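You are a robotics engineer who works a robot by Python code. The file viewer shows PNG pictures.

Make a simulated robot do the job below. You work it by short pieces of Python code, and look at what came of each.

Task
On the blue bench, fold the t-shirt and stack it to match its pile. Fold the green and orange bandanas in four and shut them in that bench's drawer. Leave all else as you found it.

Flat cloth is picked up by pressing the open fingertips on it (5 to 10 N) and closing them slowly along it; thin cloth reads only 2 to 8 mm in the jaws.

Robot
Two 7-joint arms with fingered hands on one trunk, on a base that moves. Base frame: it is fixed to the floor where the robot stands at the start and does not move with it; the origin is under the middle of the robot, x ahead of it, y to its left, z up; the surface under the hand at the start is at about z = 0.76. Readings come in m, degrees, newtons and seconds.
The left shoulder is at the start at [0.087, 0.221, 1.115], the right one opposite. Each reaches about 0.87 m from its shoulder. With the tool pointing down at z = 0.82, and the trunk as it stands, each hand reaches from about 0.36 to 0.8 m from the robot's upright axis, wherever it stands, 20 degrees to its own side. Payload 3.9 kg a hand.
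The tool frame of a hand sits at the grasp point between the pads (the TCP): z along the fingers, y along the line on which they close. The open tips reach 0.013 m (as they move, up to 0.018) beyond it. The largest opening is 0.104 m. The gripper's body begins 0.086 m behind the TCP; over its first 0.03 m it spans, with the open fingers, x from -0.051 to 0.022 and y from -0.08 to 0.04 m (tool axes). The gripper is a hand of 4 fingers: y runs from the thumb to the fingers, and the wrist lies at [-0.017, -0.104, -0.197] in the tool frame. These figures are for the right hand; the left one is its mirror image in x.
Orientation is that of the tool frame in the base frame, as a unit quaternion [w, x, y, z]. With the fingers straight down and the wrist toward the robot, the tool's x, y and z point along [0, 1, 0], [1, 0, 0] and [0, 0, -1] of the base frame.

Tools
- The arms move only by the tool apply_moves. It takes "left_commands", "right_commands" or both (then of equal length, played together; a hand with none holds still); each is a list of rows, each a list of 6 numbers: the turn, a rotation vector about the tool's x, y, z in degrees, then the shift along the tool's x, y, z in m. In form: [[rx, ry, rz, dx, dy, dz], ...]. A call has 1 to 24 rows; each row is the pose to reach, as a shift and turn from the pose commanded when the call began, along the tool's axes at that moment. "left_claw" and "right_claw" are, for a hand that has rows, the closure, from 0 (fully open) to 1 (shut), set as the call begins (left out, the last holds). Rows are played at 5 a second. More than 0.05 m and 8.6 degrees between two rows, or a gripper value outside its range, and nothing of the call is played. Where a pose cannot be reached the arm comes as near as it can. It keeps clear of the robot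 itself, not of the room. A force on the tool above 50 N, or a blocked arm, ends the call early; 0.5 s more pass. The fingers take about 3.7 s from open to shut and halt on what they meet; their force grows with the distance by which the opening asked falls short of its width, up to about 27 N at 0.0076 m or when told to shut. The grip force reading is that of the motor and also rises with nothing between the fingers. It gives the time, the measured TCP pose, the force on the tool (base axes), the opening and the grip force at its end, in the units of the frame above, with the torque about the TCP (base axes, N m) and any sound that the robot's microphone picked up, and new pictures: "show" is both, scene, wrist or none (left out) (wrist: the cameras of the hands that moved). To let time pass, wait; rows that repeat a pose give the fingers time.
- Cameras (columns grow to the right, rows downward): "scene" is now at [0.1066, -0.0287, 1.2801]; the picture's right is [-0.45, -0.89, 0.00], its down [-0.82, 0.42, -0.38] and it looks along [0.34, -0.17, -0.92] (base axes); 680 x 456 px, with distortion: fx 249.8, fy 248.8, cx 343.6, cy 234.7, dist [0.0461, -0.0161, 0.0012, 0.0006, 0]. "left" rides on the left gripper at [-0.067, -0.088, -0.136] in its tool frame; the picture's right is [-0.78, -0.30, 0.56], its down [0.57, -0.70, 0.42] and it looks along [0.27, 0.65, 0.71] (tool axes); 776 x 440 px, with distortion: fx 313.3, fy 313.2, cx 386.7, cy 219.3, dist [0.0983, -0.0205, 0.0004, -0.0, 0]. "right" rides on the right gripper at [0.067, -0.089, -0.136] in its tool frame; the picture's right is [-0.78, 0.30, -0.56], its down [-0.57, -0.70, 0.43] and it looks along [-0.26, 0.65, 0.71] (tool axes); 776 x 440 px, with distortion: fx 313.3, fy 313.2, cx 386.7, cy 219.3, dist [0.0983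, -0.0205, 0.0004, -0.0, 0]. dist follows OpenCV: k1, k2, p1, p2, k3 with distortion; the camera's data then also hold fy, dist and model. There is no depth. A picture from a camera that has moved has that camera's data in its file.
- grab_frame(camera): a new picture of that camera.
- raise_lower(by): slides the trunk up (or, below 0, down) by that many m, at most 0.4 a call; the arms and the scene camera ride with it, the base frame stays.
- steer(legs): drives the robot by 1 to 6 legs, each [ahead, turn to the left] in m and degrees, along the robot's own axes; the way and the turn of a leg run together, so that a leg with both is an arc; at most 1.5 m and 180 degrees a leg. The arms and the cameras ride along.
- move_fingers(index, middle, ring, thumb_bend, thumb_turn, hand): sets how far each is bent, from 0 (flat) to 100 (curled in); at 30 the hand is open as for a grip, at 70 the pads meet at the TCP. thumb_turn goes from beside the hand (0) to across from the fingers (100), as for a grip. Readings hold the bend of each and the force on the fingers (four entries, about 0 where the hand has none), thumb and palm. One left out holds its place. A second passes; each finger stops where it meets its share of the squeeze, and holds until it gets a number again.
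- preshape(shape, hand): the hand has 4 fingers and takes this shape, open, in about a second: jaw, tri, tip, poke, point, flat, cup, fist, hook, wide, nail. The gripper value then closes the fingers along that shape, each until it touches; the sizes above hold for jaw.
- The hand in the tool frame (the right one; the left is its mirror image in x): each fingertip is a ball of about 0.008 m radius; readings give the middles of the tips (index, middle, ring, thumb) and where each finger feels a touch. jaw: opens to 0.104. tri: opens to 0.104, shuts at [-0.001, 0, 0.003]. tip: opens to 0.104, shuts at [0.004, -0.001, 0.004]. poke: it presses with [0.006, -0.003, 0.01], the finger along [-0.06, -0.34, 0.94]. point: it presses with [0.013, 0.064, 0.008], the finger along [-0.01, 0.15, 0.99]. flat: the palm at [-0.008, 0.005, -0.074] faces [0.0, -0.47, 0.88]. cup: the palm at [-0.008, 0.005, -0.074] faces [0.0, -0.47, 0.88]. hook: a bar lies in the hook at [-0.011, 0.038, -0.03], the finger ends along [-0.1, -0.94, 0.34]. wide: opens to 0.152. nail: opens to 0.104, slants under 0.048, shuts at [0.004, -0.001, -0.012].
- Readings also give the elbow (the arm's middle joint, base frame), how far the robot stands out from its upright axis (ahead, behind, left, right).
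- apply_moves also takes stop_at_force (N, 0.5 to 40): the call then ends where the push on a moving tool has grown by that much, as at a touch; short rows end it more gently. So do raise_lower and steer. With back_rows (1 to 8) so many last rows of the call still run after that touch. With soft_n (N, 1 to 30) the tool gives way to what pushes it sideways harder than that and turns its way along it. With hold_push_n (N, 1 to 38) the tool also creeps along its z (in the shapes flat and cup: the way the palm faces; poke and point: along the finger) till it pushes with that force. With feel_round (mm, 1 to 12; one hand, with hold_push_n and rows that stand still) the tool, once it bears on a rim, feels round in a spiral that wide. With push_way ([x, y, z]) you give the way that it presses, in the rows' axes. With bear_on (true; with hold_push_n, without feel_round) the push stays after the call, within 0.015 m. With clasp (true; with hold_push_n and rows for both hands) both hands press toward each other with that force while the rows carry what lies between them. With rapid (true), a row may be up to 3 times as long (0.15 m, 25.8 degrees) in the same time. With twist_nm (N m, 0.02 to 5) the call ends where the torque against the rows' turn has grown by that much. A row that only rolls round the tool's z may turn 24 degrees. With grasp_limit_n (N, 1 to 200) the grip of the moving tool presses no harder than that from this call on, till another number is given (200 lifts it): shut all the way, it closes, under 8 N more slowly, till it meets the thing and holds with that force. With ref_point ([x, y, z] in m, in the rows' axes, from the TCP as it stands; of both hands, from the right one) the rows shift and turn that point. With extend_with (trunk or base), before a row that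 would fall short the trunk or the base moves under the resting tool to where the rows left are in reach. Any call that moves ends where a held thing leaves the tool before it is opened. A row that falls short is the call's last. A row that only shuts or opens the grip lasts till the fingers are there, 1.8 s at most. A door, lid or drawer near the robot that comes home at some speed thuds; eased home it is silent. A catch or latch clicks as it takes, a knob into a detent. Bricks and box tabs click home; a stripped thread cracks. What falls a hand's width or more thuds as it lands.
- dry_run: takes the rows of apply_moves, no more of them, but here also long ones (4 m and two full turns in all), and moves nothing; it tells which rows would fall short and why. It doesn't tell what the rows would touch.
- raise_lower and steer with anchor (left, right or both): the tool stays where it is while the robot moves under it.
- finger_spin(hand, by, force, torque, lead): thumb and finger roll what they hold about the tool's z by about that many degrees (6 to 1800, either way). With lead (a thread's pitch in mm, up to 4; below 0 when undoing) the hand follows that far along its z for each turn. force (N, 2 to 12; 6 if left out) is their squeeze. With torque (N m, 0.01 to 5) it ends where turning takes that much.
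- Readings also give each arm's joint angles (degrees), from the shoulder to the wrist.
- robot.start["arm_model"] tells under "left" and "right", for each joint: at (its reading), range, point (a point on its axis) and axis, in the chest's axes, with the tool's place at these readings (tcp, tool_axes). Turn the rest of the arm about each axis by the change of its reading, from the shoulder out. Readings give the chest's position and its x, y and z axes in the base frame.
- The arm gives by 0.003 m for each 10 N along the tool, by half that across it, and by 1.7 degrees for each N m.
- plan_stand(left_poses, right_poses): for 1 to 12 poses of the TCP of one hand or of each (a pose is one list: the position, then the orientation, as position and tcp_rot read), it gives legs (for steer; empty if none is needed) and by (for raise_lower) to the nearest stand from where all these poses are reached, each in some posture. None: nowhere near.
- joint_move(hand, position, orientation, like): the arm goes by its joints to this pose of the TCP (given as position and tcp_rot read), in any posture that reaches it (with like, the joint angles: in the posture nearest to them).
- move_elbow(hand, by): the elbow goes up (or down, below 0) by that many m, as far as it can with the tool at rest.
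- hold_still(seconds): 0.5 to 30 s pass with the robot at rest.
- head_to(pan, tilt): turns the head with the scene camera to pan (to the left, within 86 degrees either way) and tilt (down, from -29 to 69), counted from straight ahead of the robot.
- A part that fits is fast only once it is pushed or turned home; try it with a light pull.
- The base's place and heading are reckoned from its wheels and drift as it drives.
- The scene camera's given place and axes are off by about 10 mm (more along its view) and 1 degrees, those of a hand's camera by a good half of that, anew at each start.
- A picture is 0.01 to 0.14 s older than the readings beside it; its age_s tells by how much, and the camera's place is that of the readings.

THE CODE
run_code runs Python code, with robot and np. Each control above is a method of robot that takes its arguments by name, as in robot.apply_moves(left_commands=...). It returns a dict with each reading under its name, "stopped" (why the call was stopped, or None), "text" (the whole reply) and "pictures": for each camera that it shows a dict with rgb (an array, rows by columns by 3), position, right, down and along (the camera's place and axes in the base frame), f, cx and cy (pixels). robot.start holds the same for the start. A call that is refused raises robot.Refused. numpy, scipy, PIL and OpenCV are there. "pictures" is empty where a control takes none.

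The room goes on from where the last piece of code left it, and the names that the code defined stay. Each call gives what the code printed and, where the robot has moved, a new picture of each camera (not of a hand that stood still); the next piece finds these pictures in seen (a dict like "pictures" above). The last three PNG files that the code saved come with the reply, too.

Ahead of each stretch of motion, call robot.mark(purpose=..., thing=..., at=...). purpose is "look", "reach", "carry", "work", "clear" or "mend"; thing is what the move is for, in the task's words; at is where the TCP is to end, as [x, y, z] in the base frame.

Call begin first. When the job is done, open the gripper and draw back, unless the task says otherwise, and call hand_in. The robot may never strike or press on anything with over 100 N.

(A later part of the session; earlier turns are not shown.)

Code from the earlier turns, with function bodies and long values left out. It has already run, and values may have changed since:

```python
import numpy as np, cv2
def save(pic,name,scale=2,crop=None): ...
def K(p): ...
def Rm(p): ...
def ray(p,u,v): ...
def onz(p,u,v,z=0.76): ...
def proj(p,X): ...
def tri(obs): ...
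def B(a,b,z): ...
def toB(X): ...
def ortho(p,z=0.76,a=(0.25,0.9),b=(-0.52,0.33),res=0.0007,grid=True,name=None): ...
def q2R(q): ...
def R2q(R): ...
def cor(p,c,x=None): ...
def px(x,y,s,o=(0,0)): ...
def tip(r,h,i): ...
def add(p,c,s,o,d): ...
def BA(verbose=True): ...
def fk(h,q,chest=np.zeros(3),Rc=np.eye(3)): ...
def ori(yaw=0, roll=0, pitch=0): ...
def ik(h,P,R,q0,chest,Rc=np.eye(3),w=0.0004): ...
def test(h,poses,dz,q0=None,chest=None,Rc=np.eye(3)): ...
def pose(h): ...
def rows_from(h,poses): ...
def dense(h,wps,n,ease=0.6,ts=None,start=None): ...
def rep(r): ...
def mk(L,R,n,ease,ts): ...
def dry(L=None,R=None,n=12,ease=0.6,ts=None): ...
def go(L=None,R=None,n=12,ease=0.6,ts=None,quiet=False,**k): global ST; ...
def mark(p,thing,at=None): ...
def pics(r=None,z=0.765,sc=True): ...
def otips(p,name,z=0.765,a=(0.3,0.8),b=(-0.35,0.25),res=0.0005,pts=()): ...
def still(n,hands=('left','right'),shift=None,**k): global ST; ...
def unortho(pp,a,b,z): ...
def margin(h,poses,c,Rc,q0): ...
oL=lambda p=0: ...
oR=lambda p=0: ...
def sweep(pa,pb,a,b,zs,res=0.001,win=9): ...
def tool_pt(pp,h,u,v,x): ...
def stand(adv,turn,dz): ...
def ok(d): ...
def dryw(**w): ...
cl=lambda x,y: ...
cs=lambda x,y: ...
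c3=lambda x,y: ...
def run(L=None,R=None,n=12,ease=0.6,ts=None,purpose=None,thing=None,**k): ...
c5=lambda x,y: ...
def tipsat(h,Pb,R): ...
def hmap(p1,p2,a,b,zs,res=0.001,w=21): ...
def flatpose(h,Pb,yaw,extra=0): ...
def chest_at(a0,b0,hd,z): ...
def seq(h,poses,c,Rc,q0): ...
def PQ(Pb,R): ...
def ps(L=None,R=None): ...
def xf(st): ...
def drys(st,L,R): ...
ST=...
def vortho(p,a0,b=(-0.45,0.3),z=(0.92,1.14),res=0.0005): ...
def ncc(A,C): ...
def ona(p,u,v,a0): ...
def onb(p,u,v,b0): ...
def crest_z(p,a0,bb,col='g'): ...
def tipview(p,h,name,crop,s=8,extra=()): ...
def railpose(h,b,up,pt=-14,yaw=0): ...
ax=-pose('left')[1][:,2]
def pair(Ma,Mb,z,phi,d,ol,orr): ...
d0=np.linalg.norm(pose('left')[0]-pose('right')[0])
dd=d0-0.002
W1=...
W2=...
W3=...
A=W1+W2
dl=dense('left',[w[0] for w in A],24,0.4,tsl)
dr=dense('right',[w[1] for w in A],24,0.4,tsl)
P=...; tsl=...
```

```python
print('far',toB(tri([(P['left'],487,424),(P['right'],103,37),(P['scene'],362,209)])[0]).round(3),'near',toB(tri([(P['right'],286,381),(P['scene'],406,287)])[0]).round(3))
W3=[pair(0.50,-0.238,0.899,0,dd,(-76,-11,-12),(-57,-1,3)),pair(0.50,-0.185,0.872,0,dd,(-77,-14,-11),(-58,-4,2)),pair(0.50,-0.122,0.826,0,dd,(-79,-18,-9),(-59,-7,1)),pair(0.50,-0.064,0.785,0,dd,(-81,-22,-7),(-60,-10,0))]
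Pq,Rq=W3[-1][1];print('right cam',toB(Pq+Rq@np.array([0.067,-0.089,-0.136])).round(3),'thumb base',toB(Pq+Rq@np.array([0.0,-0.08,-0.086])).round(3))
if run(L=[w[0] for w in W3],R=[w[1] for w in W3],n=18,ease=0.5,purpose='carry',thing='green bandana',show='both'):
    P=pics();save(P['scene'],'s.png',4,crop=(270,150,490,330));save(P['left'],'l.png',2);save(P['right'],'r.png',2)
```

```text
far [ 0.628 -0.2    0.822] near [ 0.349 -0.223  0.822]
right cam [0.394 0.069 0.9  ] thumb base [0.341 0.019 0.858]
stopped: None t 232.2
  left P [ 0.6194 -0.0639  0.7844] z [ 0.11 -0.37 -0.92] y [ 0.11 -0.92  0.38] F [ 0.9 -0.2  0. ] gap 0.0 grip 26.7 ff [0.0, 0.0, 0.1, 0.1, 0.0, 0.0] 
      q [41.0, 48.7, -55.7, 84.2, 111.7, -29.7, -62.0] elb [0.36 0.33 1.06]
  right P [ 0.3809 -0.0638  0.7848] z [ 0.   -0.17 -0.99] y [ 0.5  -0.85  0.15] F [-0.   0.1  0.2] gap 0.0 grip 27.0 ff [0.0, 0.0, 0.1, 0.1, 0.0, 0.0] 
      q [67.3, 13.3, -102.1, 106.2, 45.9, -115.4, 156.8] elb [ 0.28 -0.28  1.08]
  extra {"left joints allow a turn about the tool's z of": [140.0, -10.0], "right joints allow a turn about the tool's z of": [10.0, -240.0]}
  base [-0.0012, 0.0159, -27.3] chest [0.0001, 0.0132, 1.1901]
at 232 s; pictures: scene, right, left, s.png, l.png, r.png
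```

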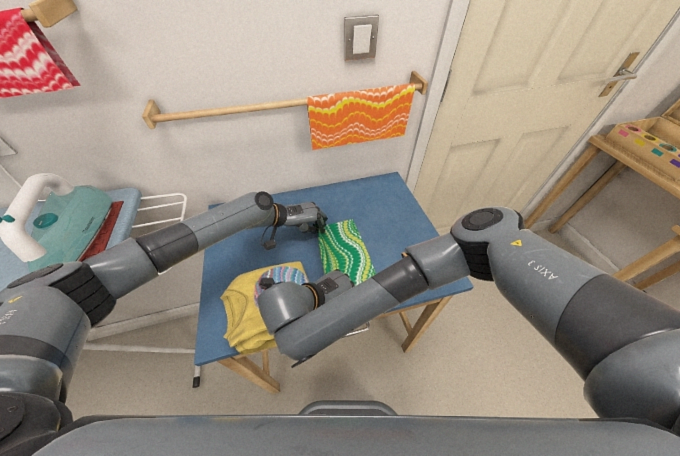

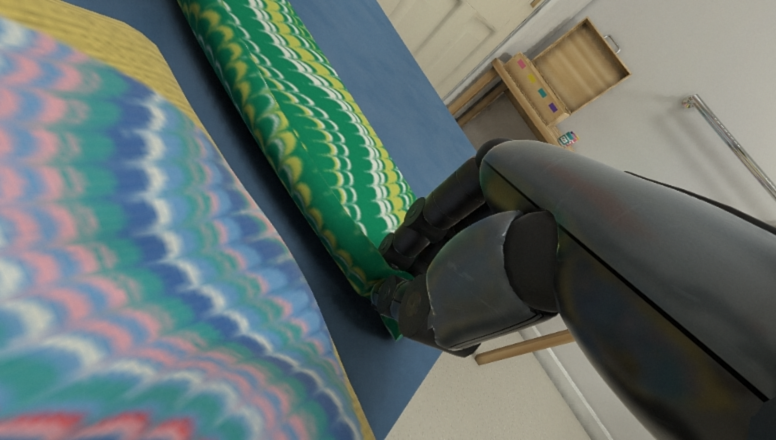

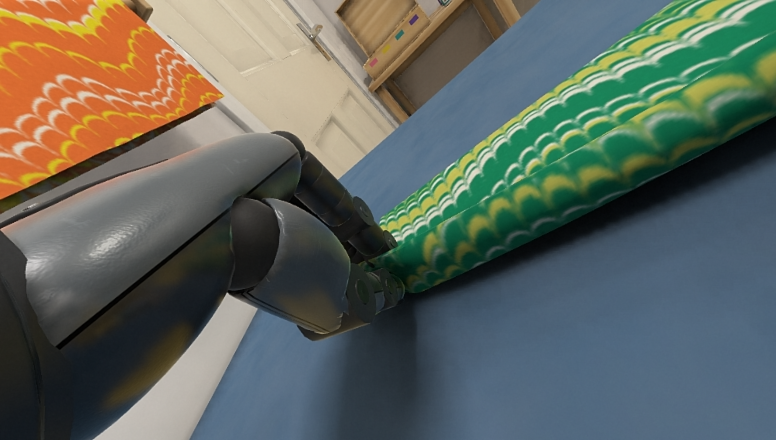

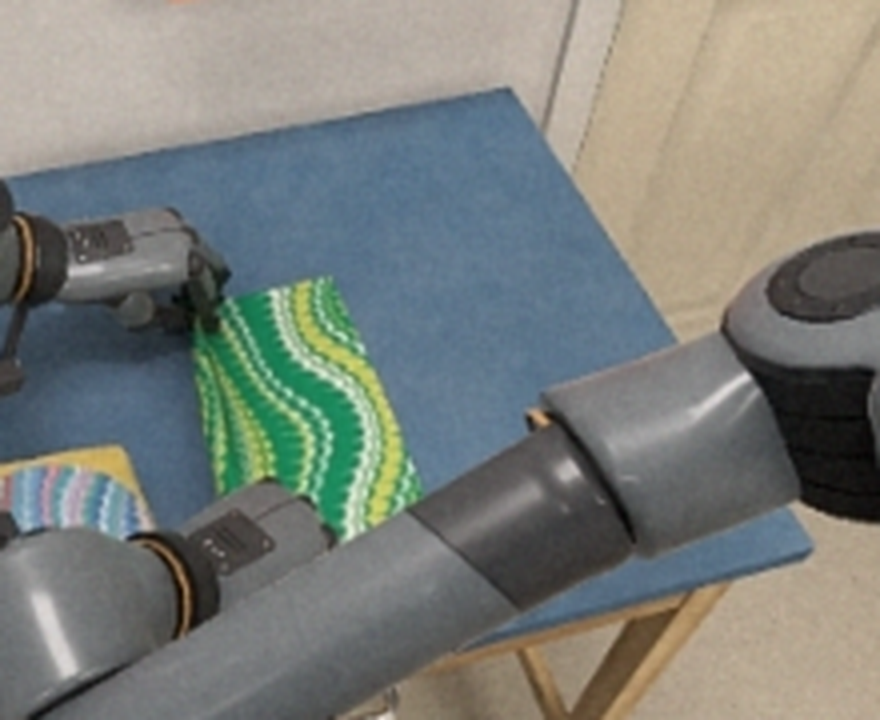

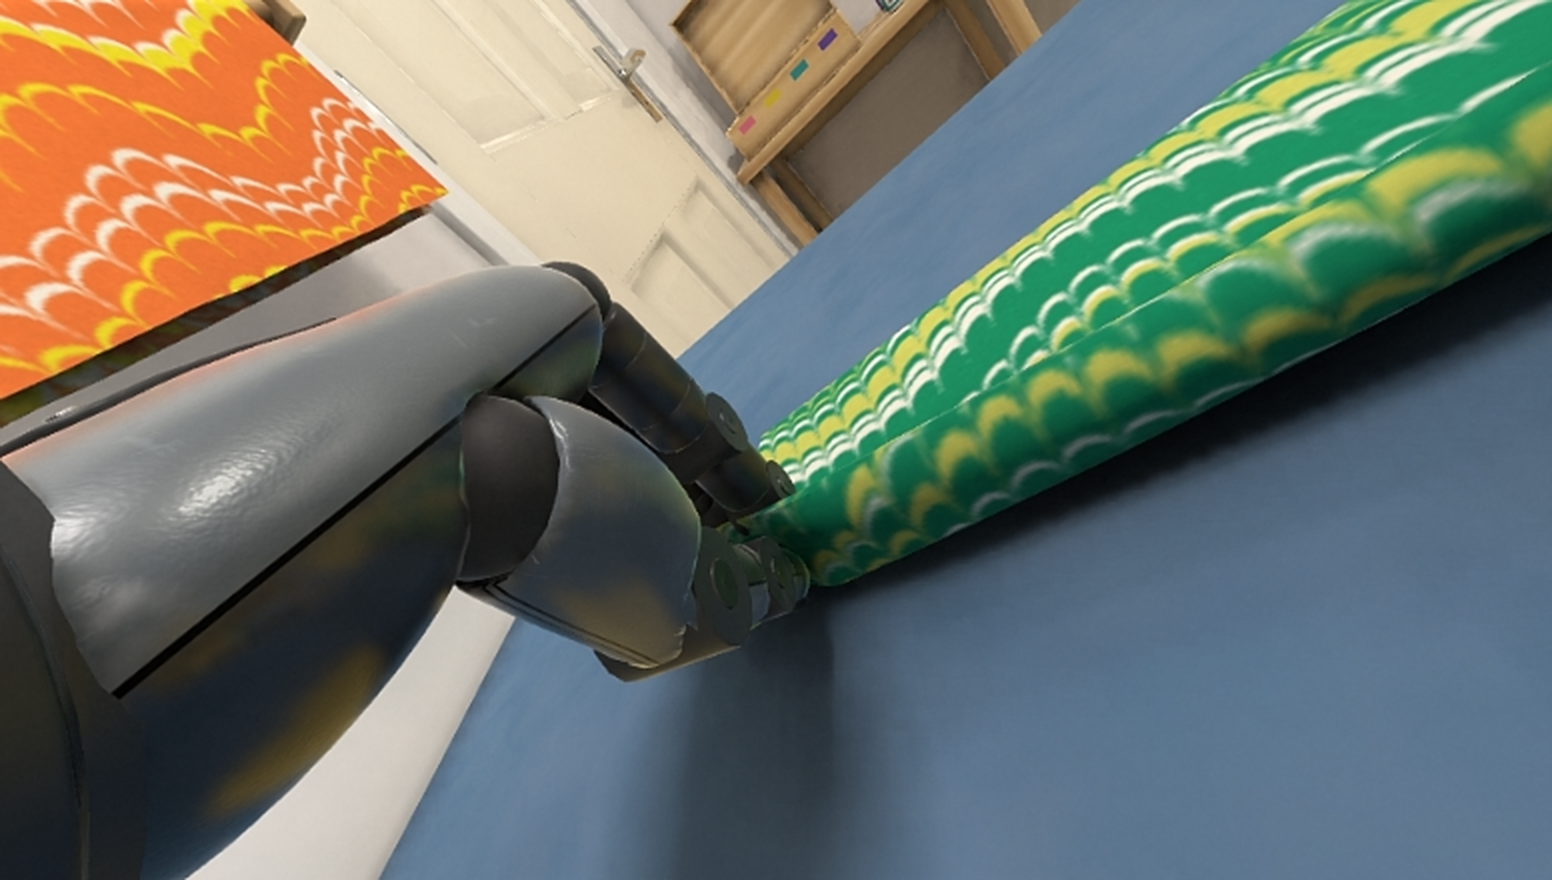

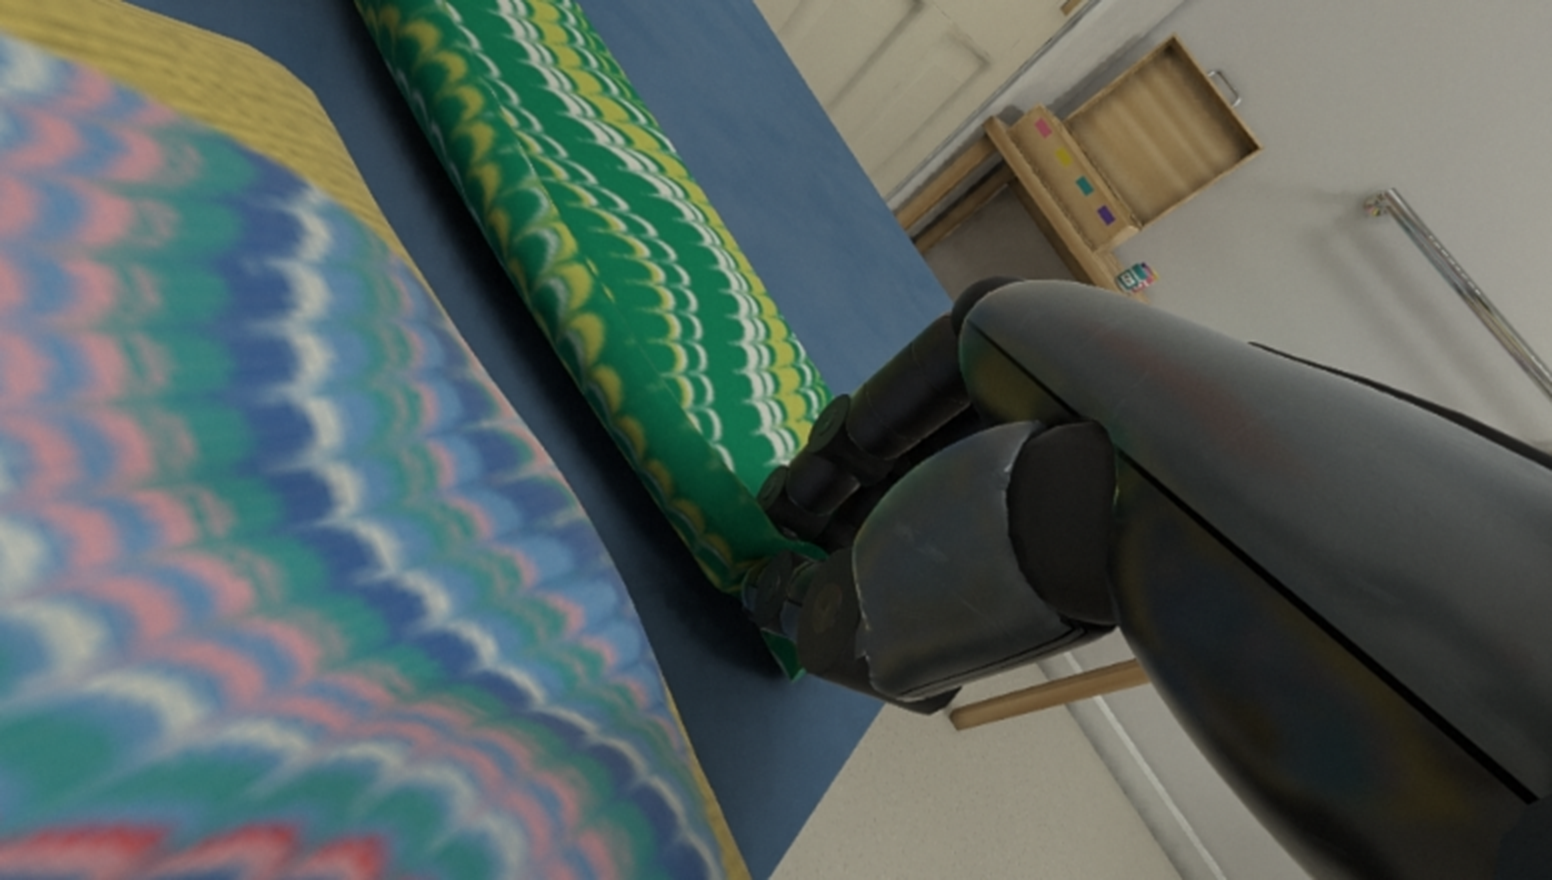

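```python
mark('clear','green bandana',B(0.62,-0.064,0.83))
still(3,shift={'left':B(0,0.002,0.003),'right':B(0,0.0,0.003)},left_claw=0.8,right_claw=0.8)
L=[(B(0.618,-0.056,0.83),ori(-78,-18,-7)),(B(0.63,-0.07,0.97),ori(-48,-8,-14)),(B(0.66,-0.10,1.10),ori(-18,0,-20)),(B(0.725,-0.113,1.155),ori(-5,0,-22))]
R=[(B(0.381,-0.062,0.835),ori(-56,-8,0)),(B(0.46,-0.19,0.96),ori(-32,-2,-8)),(B(0.62,-0.32,1.10),ori(-10,0,-18)),(B(0.725,-0.356,1.155),ori(0,0,-22))]
if run(L=L,R=R,n=24,ease=0.5,ts=[0.1,0.45,0.8,1],purpose='reach',thing='orange bandana',show='both'):
    P=pics();P0=P;otips(P['scene'],'o.png',z=0.765,a=(0.3,0.72),b=(-0.45,0.05));save(P['left'],'l.png',2);save(P['right'],'r.png',2)
```

```text
stopped: None t 233.3
  left P [ 0.6188 -0.0619  0.7874] z [ 0.11 -0.37 -0.92] y [ 0.11 -0.92  0.38] F [ 1.  -0.3 -0.1] gap 0.0221 grip 0.0 ff [0.0, 0.1, 0.0, 0.0, 0.1, 0.1] 
      q [41.0, 49.5, -55.6, 85.0, 111.7, -29.8, -61.6] elb [0.36 0.33 1.06]
  right P [ 0.3811 -0.0636  0.7879] z [ 0.   -0.17 -0.99] y [ 0.5  -0.85  0.15] F [0.3 0.2 0.1] gap 0.0227 grip 0.1 ff [0.1, 0.0, 0.0, 0.0, 0.1, 0.1] 
      q [68.4, 13.5, -102.2, 106.8, 47.0, -115.2, 157.3] elb [ 0.28 -0.28  1.08]
  extra {"left joints allow a turn about the tool's z of": [140.0, -10.0], "right joints allow a turn about the tool's z of": [10.0, -240.0]}
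  base [-0.0012, 0.0159, -27.3] chest [-0.0001, 0.0131, 1.1896]
stopped: None t 238.6
  left P [ 0.7246 -0.112   1.1552] z [ 0.37  0.   -0.93] y [ 0.92 -0.09  0.37] F [0.2 1.2 0.8] gap 0.0221 grip 0.0 ff [0.1, 0.1, 0.1, 0.0, 0.1, 0.0] 
      q [74.9, 37.8, -54.8, 89.5, 25.9, -84.9, 68.7] elb [0.43 0.22 1.17]
  right P [ 0.7265 -0.3545  1.1561] z [ 0.37 -0.   -0.93] y [0.93 0.   0.37] F [0.4 0.1 0.3] gap 0.0221 grip 0.2 ff [0.1, 0.1, 0.0, 0.1, 0.0, 0.1] 
      q [102.4, 59.4, -99.2, 80.7, 73.1, -29.1, 47.3] elb [ 0.21 -0.43  1.31]
  extra {"left joints allow a turn about the tool's z of": [120.0, -80.0], "right joints allow a turn about the tool's z of": [100.0, 0.0]}
  base [-0.0012, 0.0159, -27.3] chest [0.0002, 0.0128, 1.1893]
at 239 s; pictures: scene, right, left, o.png, l.png, r.png
```

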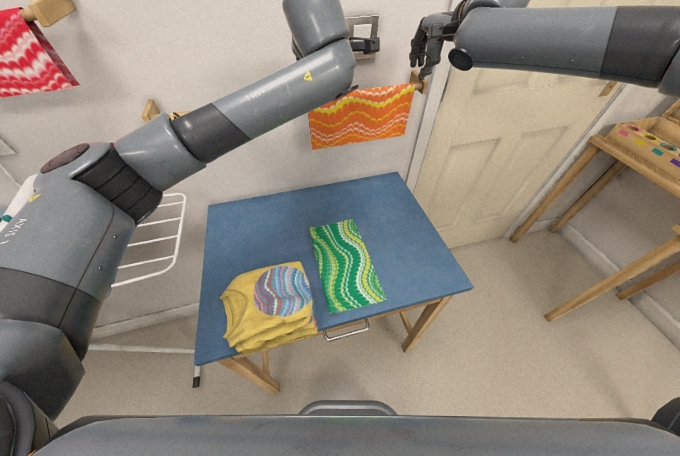

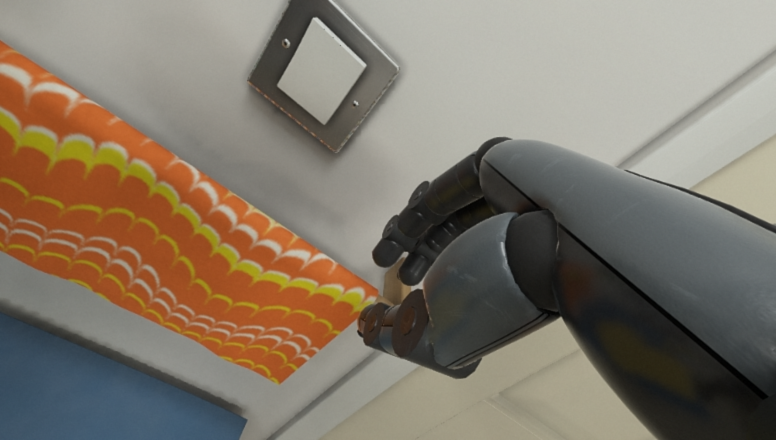

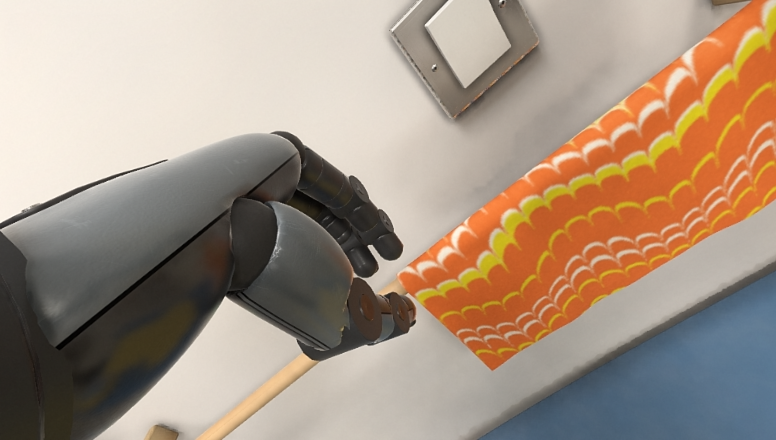

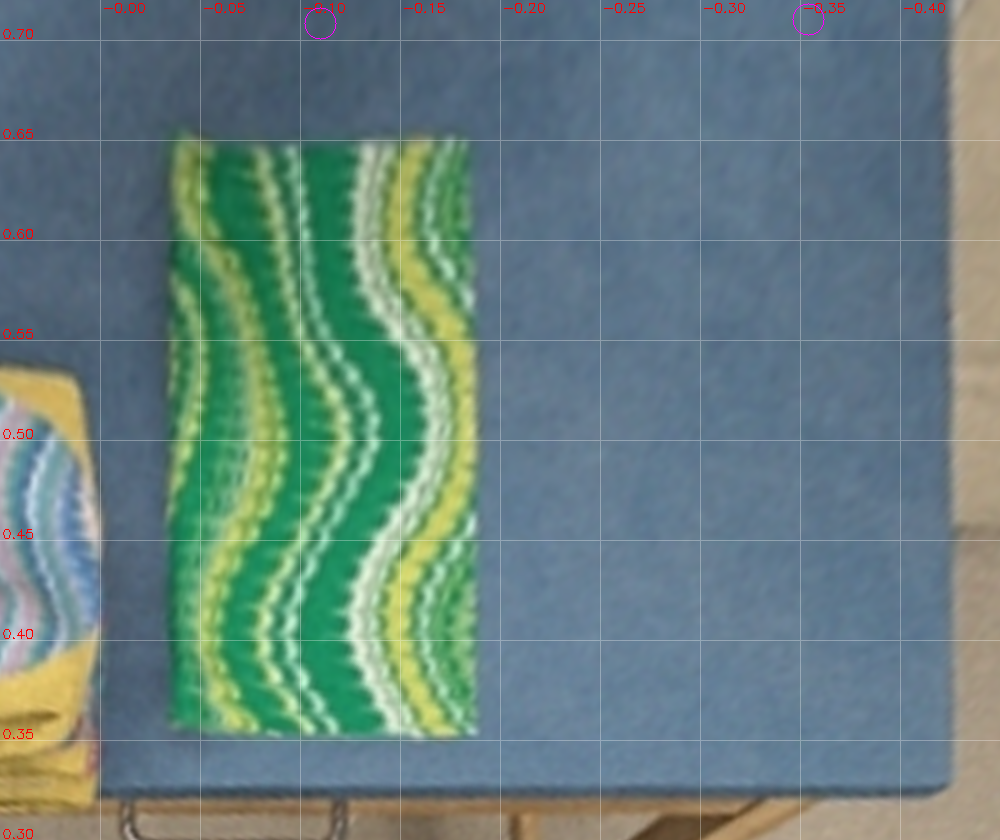

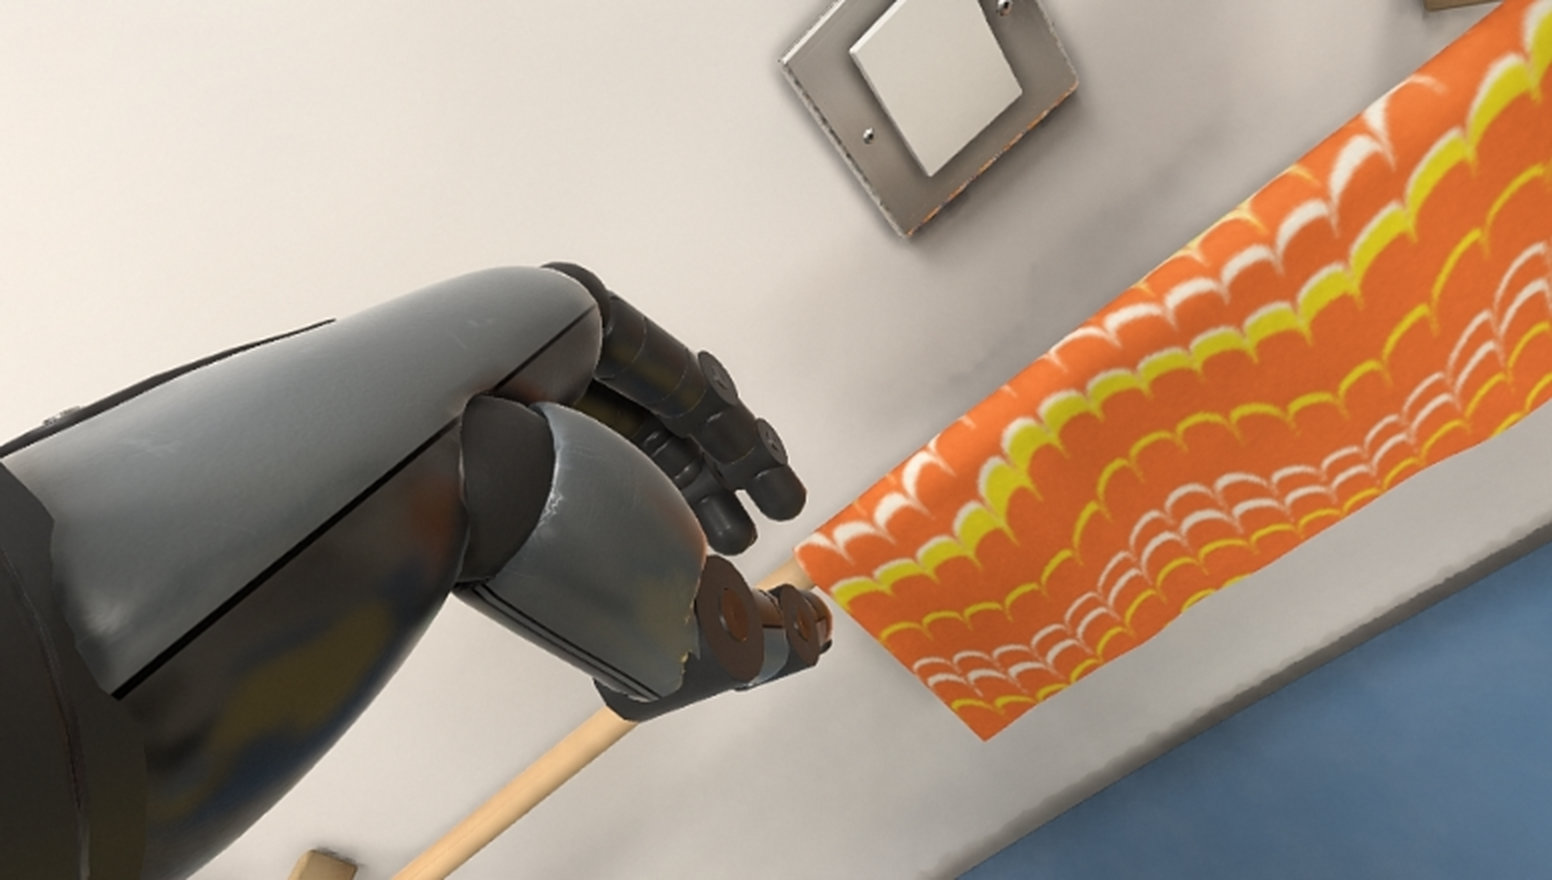

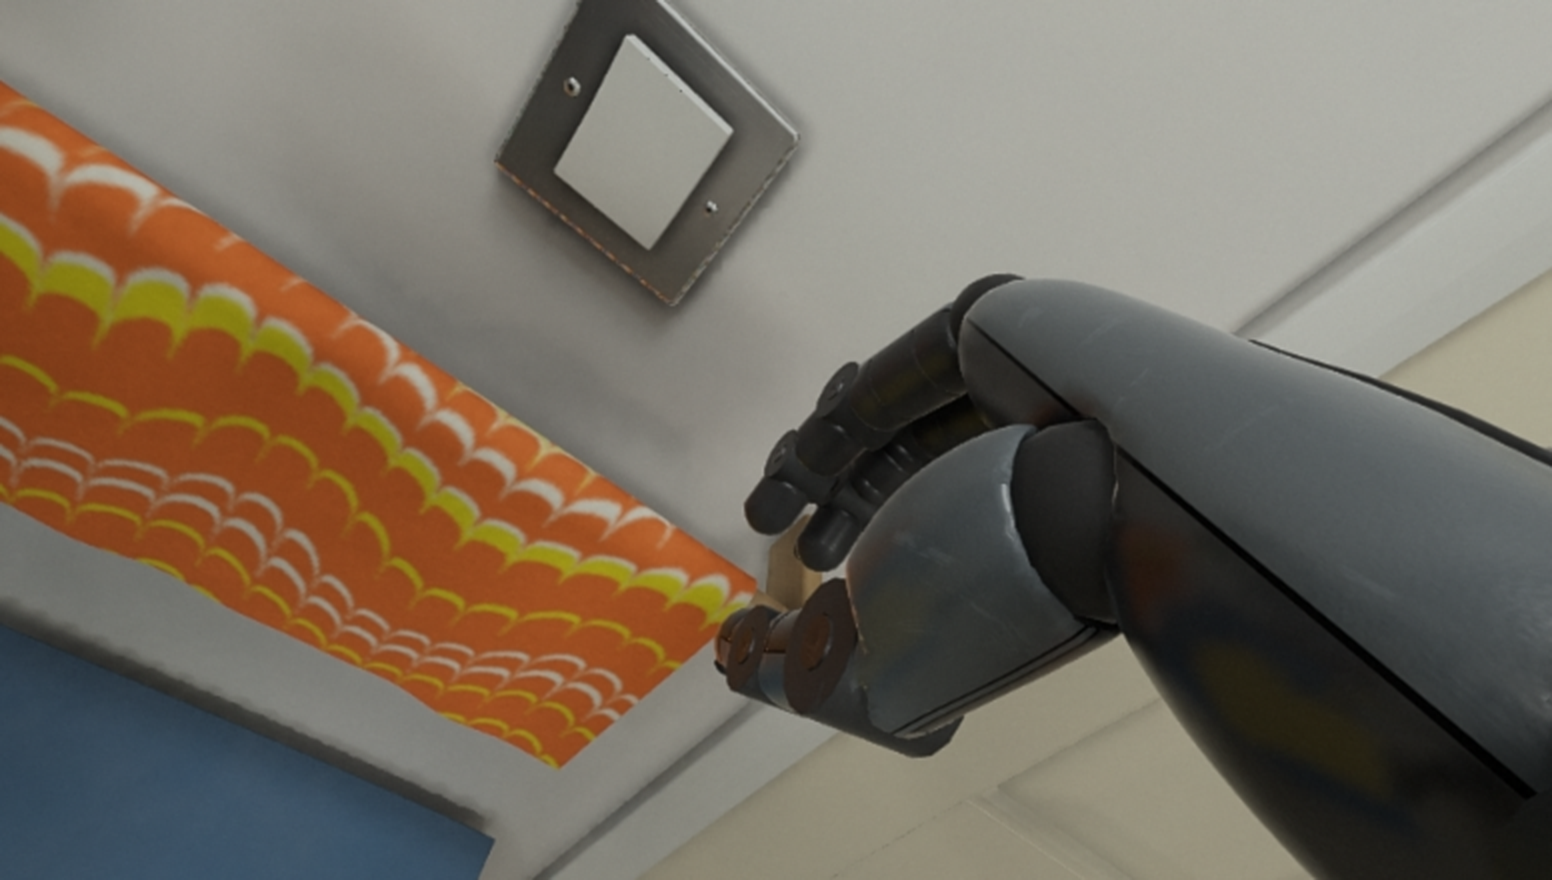

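```python
L=[(B(0.768,-0.113,1.150),ori(-2,0,-17))]
R=[(B(0.768,-0.356,1.150),ori(0,0,-17))]
if run(L=L,R=R,n=6,purpose='reach',thing='orange bandana',left_claw=0.62,right_claw=0.62,show='both'):
    P=pics();save(P['left'],'l.png',2);save(P['right'],'r.png',2)
    for h,bb,bc in (('left',(-0.23,-0.14),(-0.16,-0.11)),('right',(-0.33,-0.24),(-0.36,-0.31))):
        af=[]
        for zz in [(1.045,1.08),(1.01,1.05),(0.975,1.01)]:
            best=[]
            for a0 in np.arange(0.765,0.80,0.0005):
                best.append((round(ncc(vortho(P0[h],a0,bb,zz),vortho(P[h],a0,bb,zz)),3),round(float(a0),4)))
            print(h,zz,max(best));af.append(max(best)[1])
        for ac in (af[0]+0.0105,0.795):
          for p in (P0[h],P[h]):
            zt=crest_z(p,ac,bc,'o');c=toB(p['position']);sl=(c[2]-zt)/(ac-c[0]);print('   ',h,round(ac,4),round(zt-0.0105*np.hypot(1,sl),4),round(sl,2))
    print('edge L',ona(P0['left'],*px(820,588,2),0.785).round(4),ona(P0['left'],*px(986,742,2),0.784).round(4))
    print('edge R',ona(P0['right'],*px(745,605,2),0.783).round(4),ona(P0['right'],*px(558,770,2),0.782).round(4),'bracket',ona(P0['right'],*px(766,592,2),0.796).round(4))
```

```text
stopped: None t 240.2
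  left P [ 0.7679 -0.1136  1.1506] z [ 0.3  -0.01 -0.96] y [ 0.95 -0.04  0.3 ] F [0.2 1.  0.6] gap 0.0392 grip 0.1 ff [0.0, 0.0, 0.0, 0.0, 0.1, 0.0] 
      q [79.7, 33.4, -55.5, 74.2, 31.7, -80.2, 65.5] elb [0.43 0.19 1.19]
  right P [ 0.7679 -0.3561  1.1494] z [ 0.29  0.   -0.96] y [0.96 0.   0.29] F [0.5 0.  0.3] gap 0.0389 grip 0.1 ff [0.0, 0.1, 0.0, 0.0, 0.0, 0.1] 
      q [101.3, 45.2, -95.3, 57.9, 92.6, -35.3, 25.9] elb [ 0.26 -0.38  1.29]
  extra {"left joints allow a turn about the tool's z of": [90.0, -50.0], "right joints allow a turn about the tool's z of": [60.0, -20.0]}
  base [-0.0012, 0.0159, -27.3] chest [-0.0, 0.0128, 1.1892]
left (1.045, 1.08) (np.float64(0.965), 0.7855)
left (1.01, 1.05) (np.float64(0.979), 0.7845)
left (0.975, 1.01) (np.float64(0.983), 0.784)
    left 0.796 1.0917 0.67
    left 0.796 1.0916 0.94
    left 0.795 1.0923 0.67
    left 0.795 1.0926 0.94
right (1.045, 1.08) (np.float64(0.971), 0.7855)
right (1.01, 1.05) (np.float64(0.944), 0.7845)
right (0.975, 1.01) (np.float64(0.955), 0.784)
    right 0.796 1.0815 0.78
    right 0.796 1.0818 1.05
    right 0.795 1.0823 0.78
    right 0.795 1.0828 1.05
edge L [ 0.785  -0.0919  1.0879] [ 0.784  -0.0896  0.9537]
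edge R [ 0.783  -0.3832  1.0919] [ 0.782  -0.3819  0.9459] bracket [ 0.796  -0.3919  1.0929]
at 240 s; pictures: scene, right, left, l.png, r.png
```

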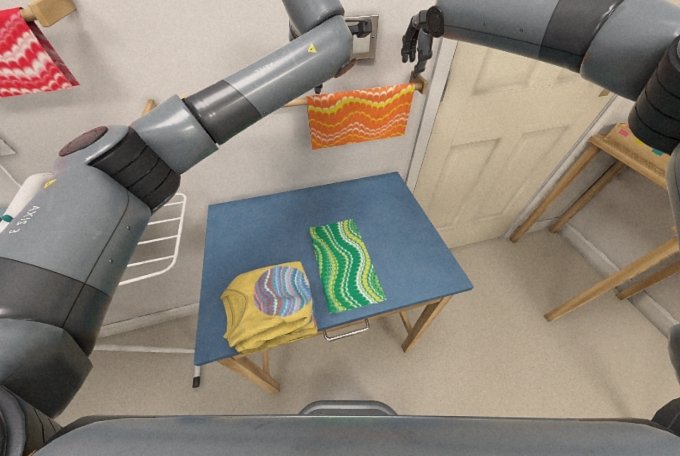

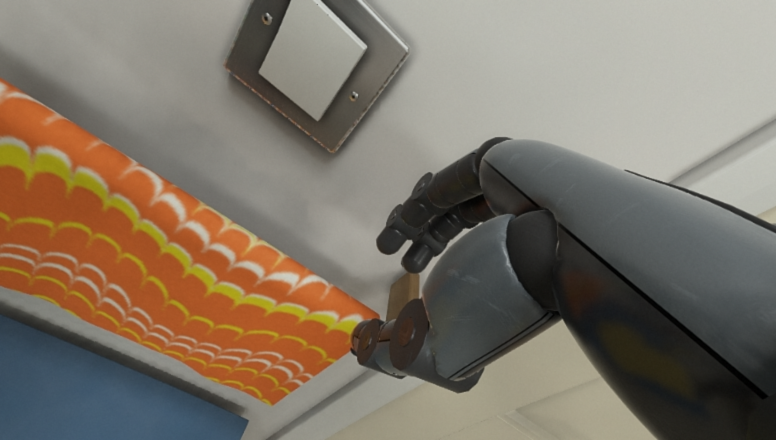

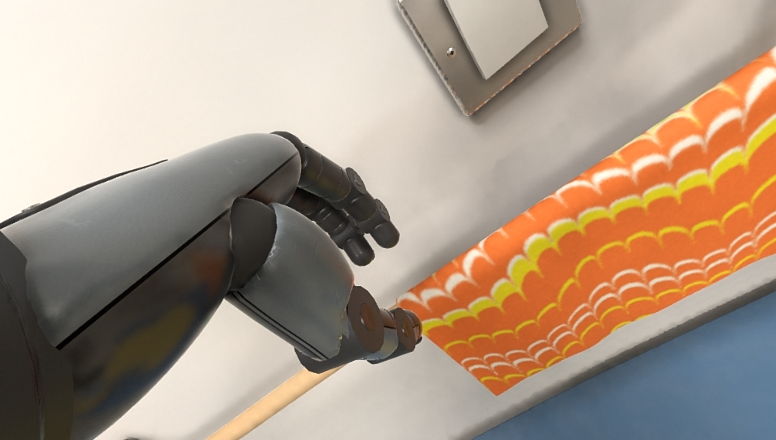

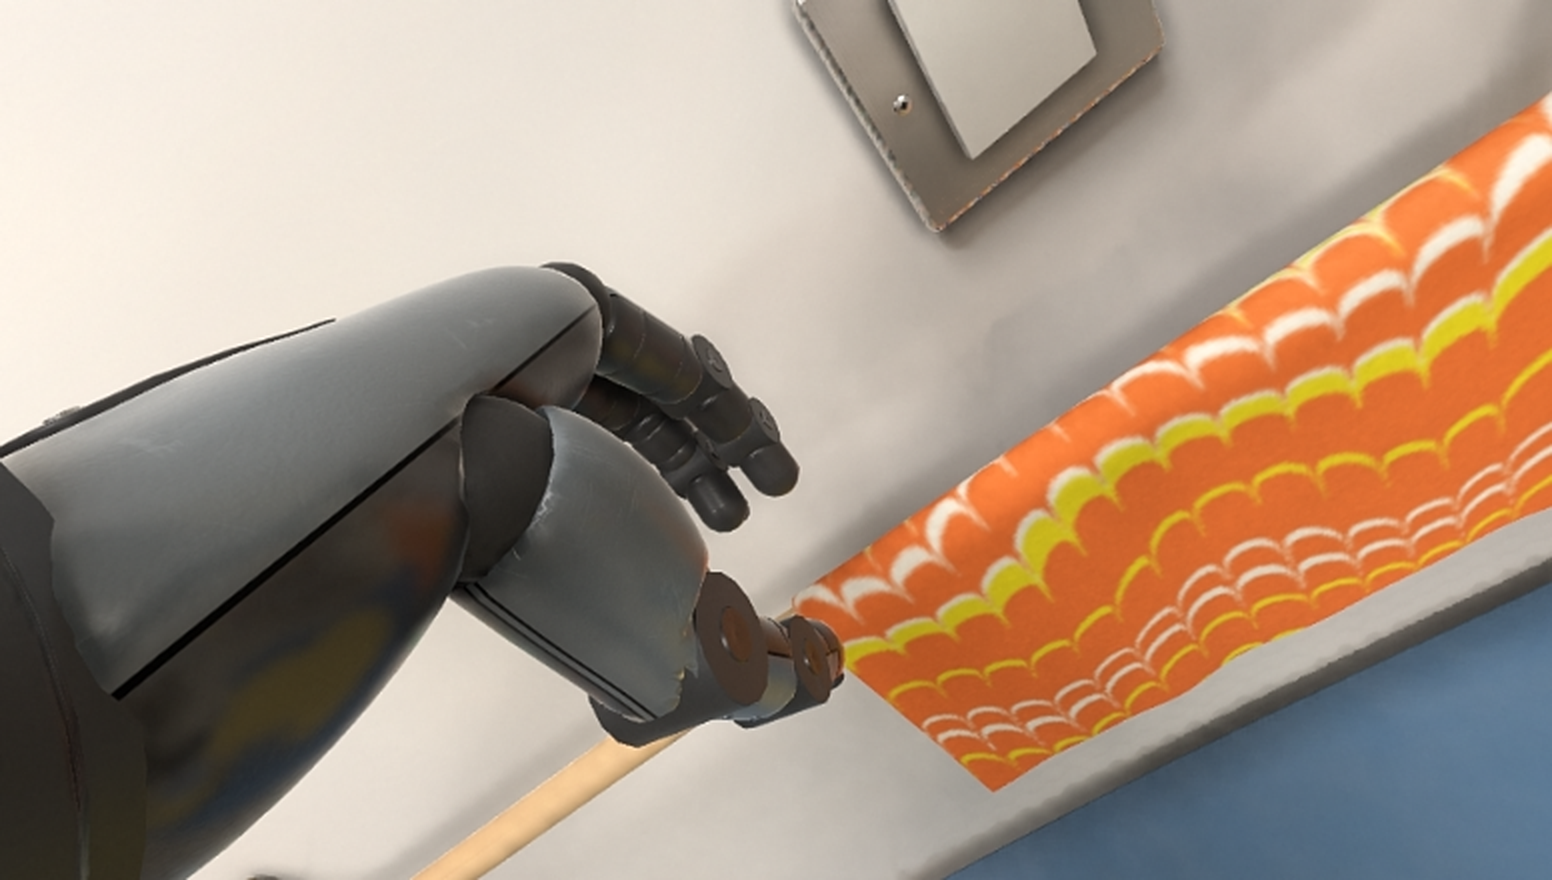

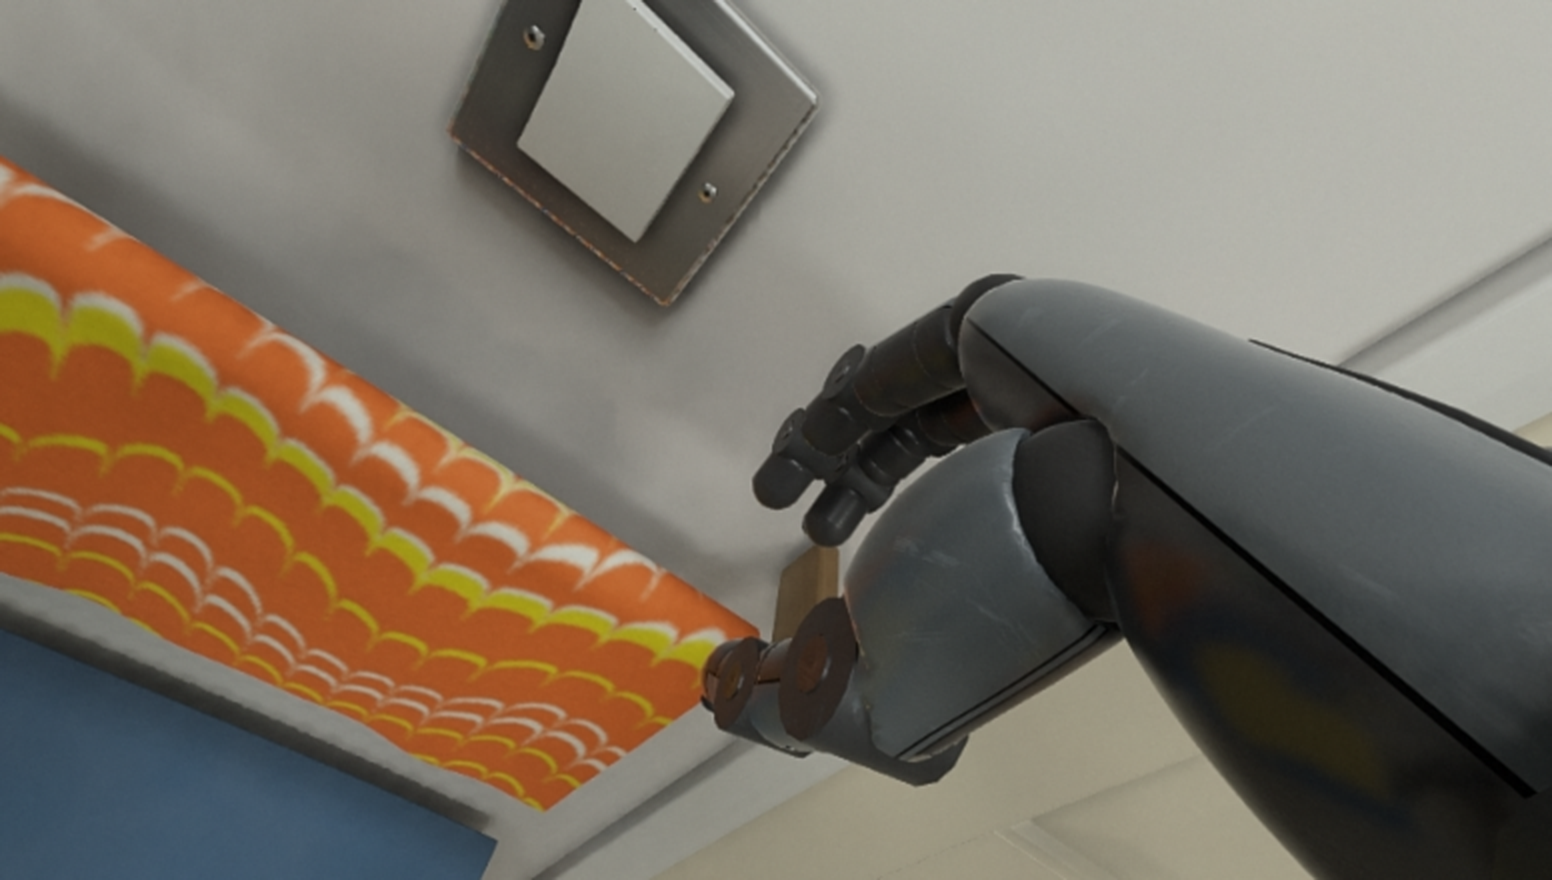

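```python
RAIL={'left':(0.798,1.0915),'right':(0.797,1.0820)}
bl,br=-0.119,-0.353
L=[railpose('left',bl,0.042,-15),railpose('left',bl,0.0015,-15)]
R=[railpose('right',br,0.042,-15),railpose('right',br,0.0015,-15)]
if run(L=L,R=R,n=9,purpose='reach',thing='orange bandana',stop_at_force=6,show='both') and ST['stopped'] is None:
    mark('work','orange bandana',pose('left')[0])
    still(6,left_claw=1.0,right_claw=1.0,grasp_limit_n=9,show='both')
P=pics();tipview(P['left'],'left','l.png',(300,180,500,380),5);tipview(P['right'],'right','r.png',(280,180,480,380),5)
for h in ('left','right'): print(np.round([toB(tip(ST,h,i)) for i in range(4)],4))
```

```text
stopped: None t 243.9
  left P [ 0.7973 -0.1182  1.0924] z [ 0.26  0.01 -0.97] y [0.97 0.   0.26] F [0.1 0.8 0.6] gap 0.0392 grip 0.0 ff [0.0, 0.0, 0.0, 0.1, 0.1, 0.1] 
      q [78.7, 27.4, -58.1, 61.8, 30.5, -74.1, 66.1] elb [0.43 0.16 1.17]
  right P [ 0.7962 -0.3529  1.0835] z [ 0.26  0.   -0.97] y [ 0.97 -0.    0.26] F [0.5 0.1 0.5] gap 0.0389 grip 0.0 ff [0.1, 0.1, 0.1, 0.0, 0.0, 0.0] 
      q [94.2, 31.3, -89.6, 37.2, 96.7, -36.1, 13.5] elb [ 0.29 -0.33  1.24]
  extra {"left joints allow a turn about the tool's z of": [80.0, -40.0], "right joints allow a turn about the tool's z of": [40.0, 0.0]}
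  base [-0.0012, 0.0159, -27.3] chest [-0.0, 0.0129, 1.1892]
stopped: None t 247.1
  left P [ 0.7994 -0.1179  1.0939] z [ 0.26  0.01 -0.97] y [0.97 0.   0.26] F [ 4.2 -0.2  2.1] gap 0.0081 grip 9.2 ff [0.5, 0.0, 0.8, 0.1, 0.9, 0.1] 
      q [78.9, 27.4, -58.0, 61.7, 30.5, -74.0, 66.0] elb [0.43 0.16 1.17]
  right P [ 0.7975 -0.3529  1.0831] z [ 0.26  0.   -0.97] y [0.97 0.   0.26] F [2.4 0.3 0.7] gap 0.0048 grip 9.4 ff [0.8, 0.3, 0.2, 0.0, 1.4, 0.1] 
      q [94.2, 31.3, -89.5, 37.1, 96.8, -36.2, 13.2] elb [ 0.29 -0.33  1.24]
  extra {'left_mean force': [2.61, -0.31, 1.59], 'left_touch': [[-0.0079, 0.006, 0.0025], None, [0.0309, 0.0066, 0.0014], [-0.0001, -0.0091, 0.0026]], 'right_mean force': [2.26, -0.45, 1.11], 'right_touch': [[0.0088, 0.0084, 0.0023], [-0.0111, 0.0077, 0.0019], None, [-0.0011, -0.0069, 0.0011]], "left joints allow a turn about the tool's z of": [80.0, -40.0], "right joints allow a turn about the tool's z of": [40.0, 0.0]}
  base [-0.0012, 0.0159, -27.3] chest [0.001, 0.0124, 1.189]
[[ 0.8137 -0.1258  1.0931]
 [ 0.8143 -0.1069  1.0935]
 [ 0.8117 -0.0872  1.0978]
 [ 0.7833 -0.1179  1.0867]]
[[ 0.8115 -0.3448  1.0813]
 [ 0.8122 -0.3634  1.0812]
 [ 0.813  -0.384   1.0859]
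 [ 0.7848 -0.3539  1.0761]]
at 247 s; pictures: scene, right, left, l.png, r.png
```

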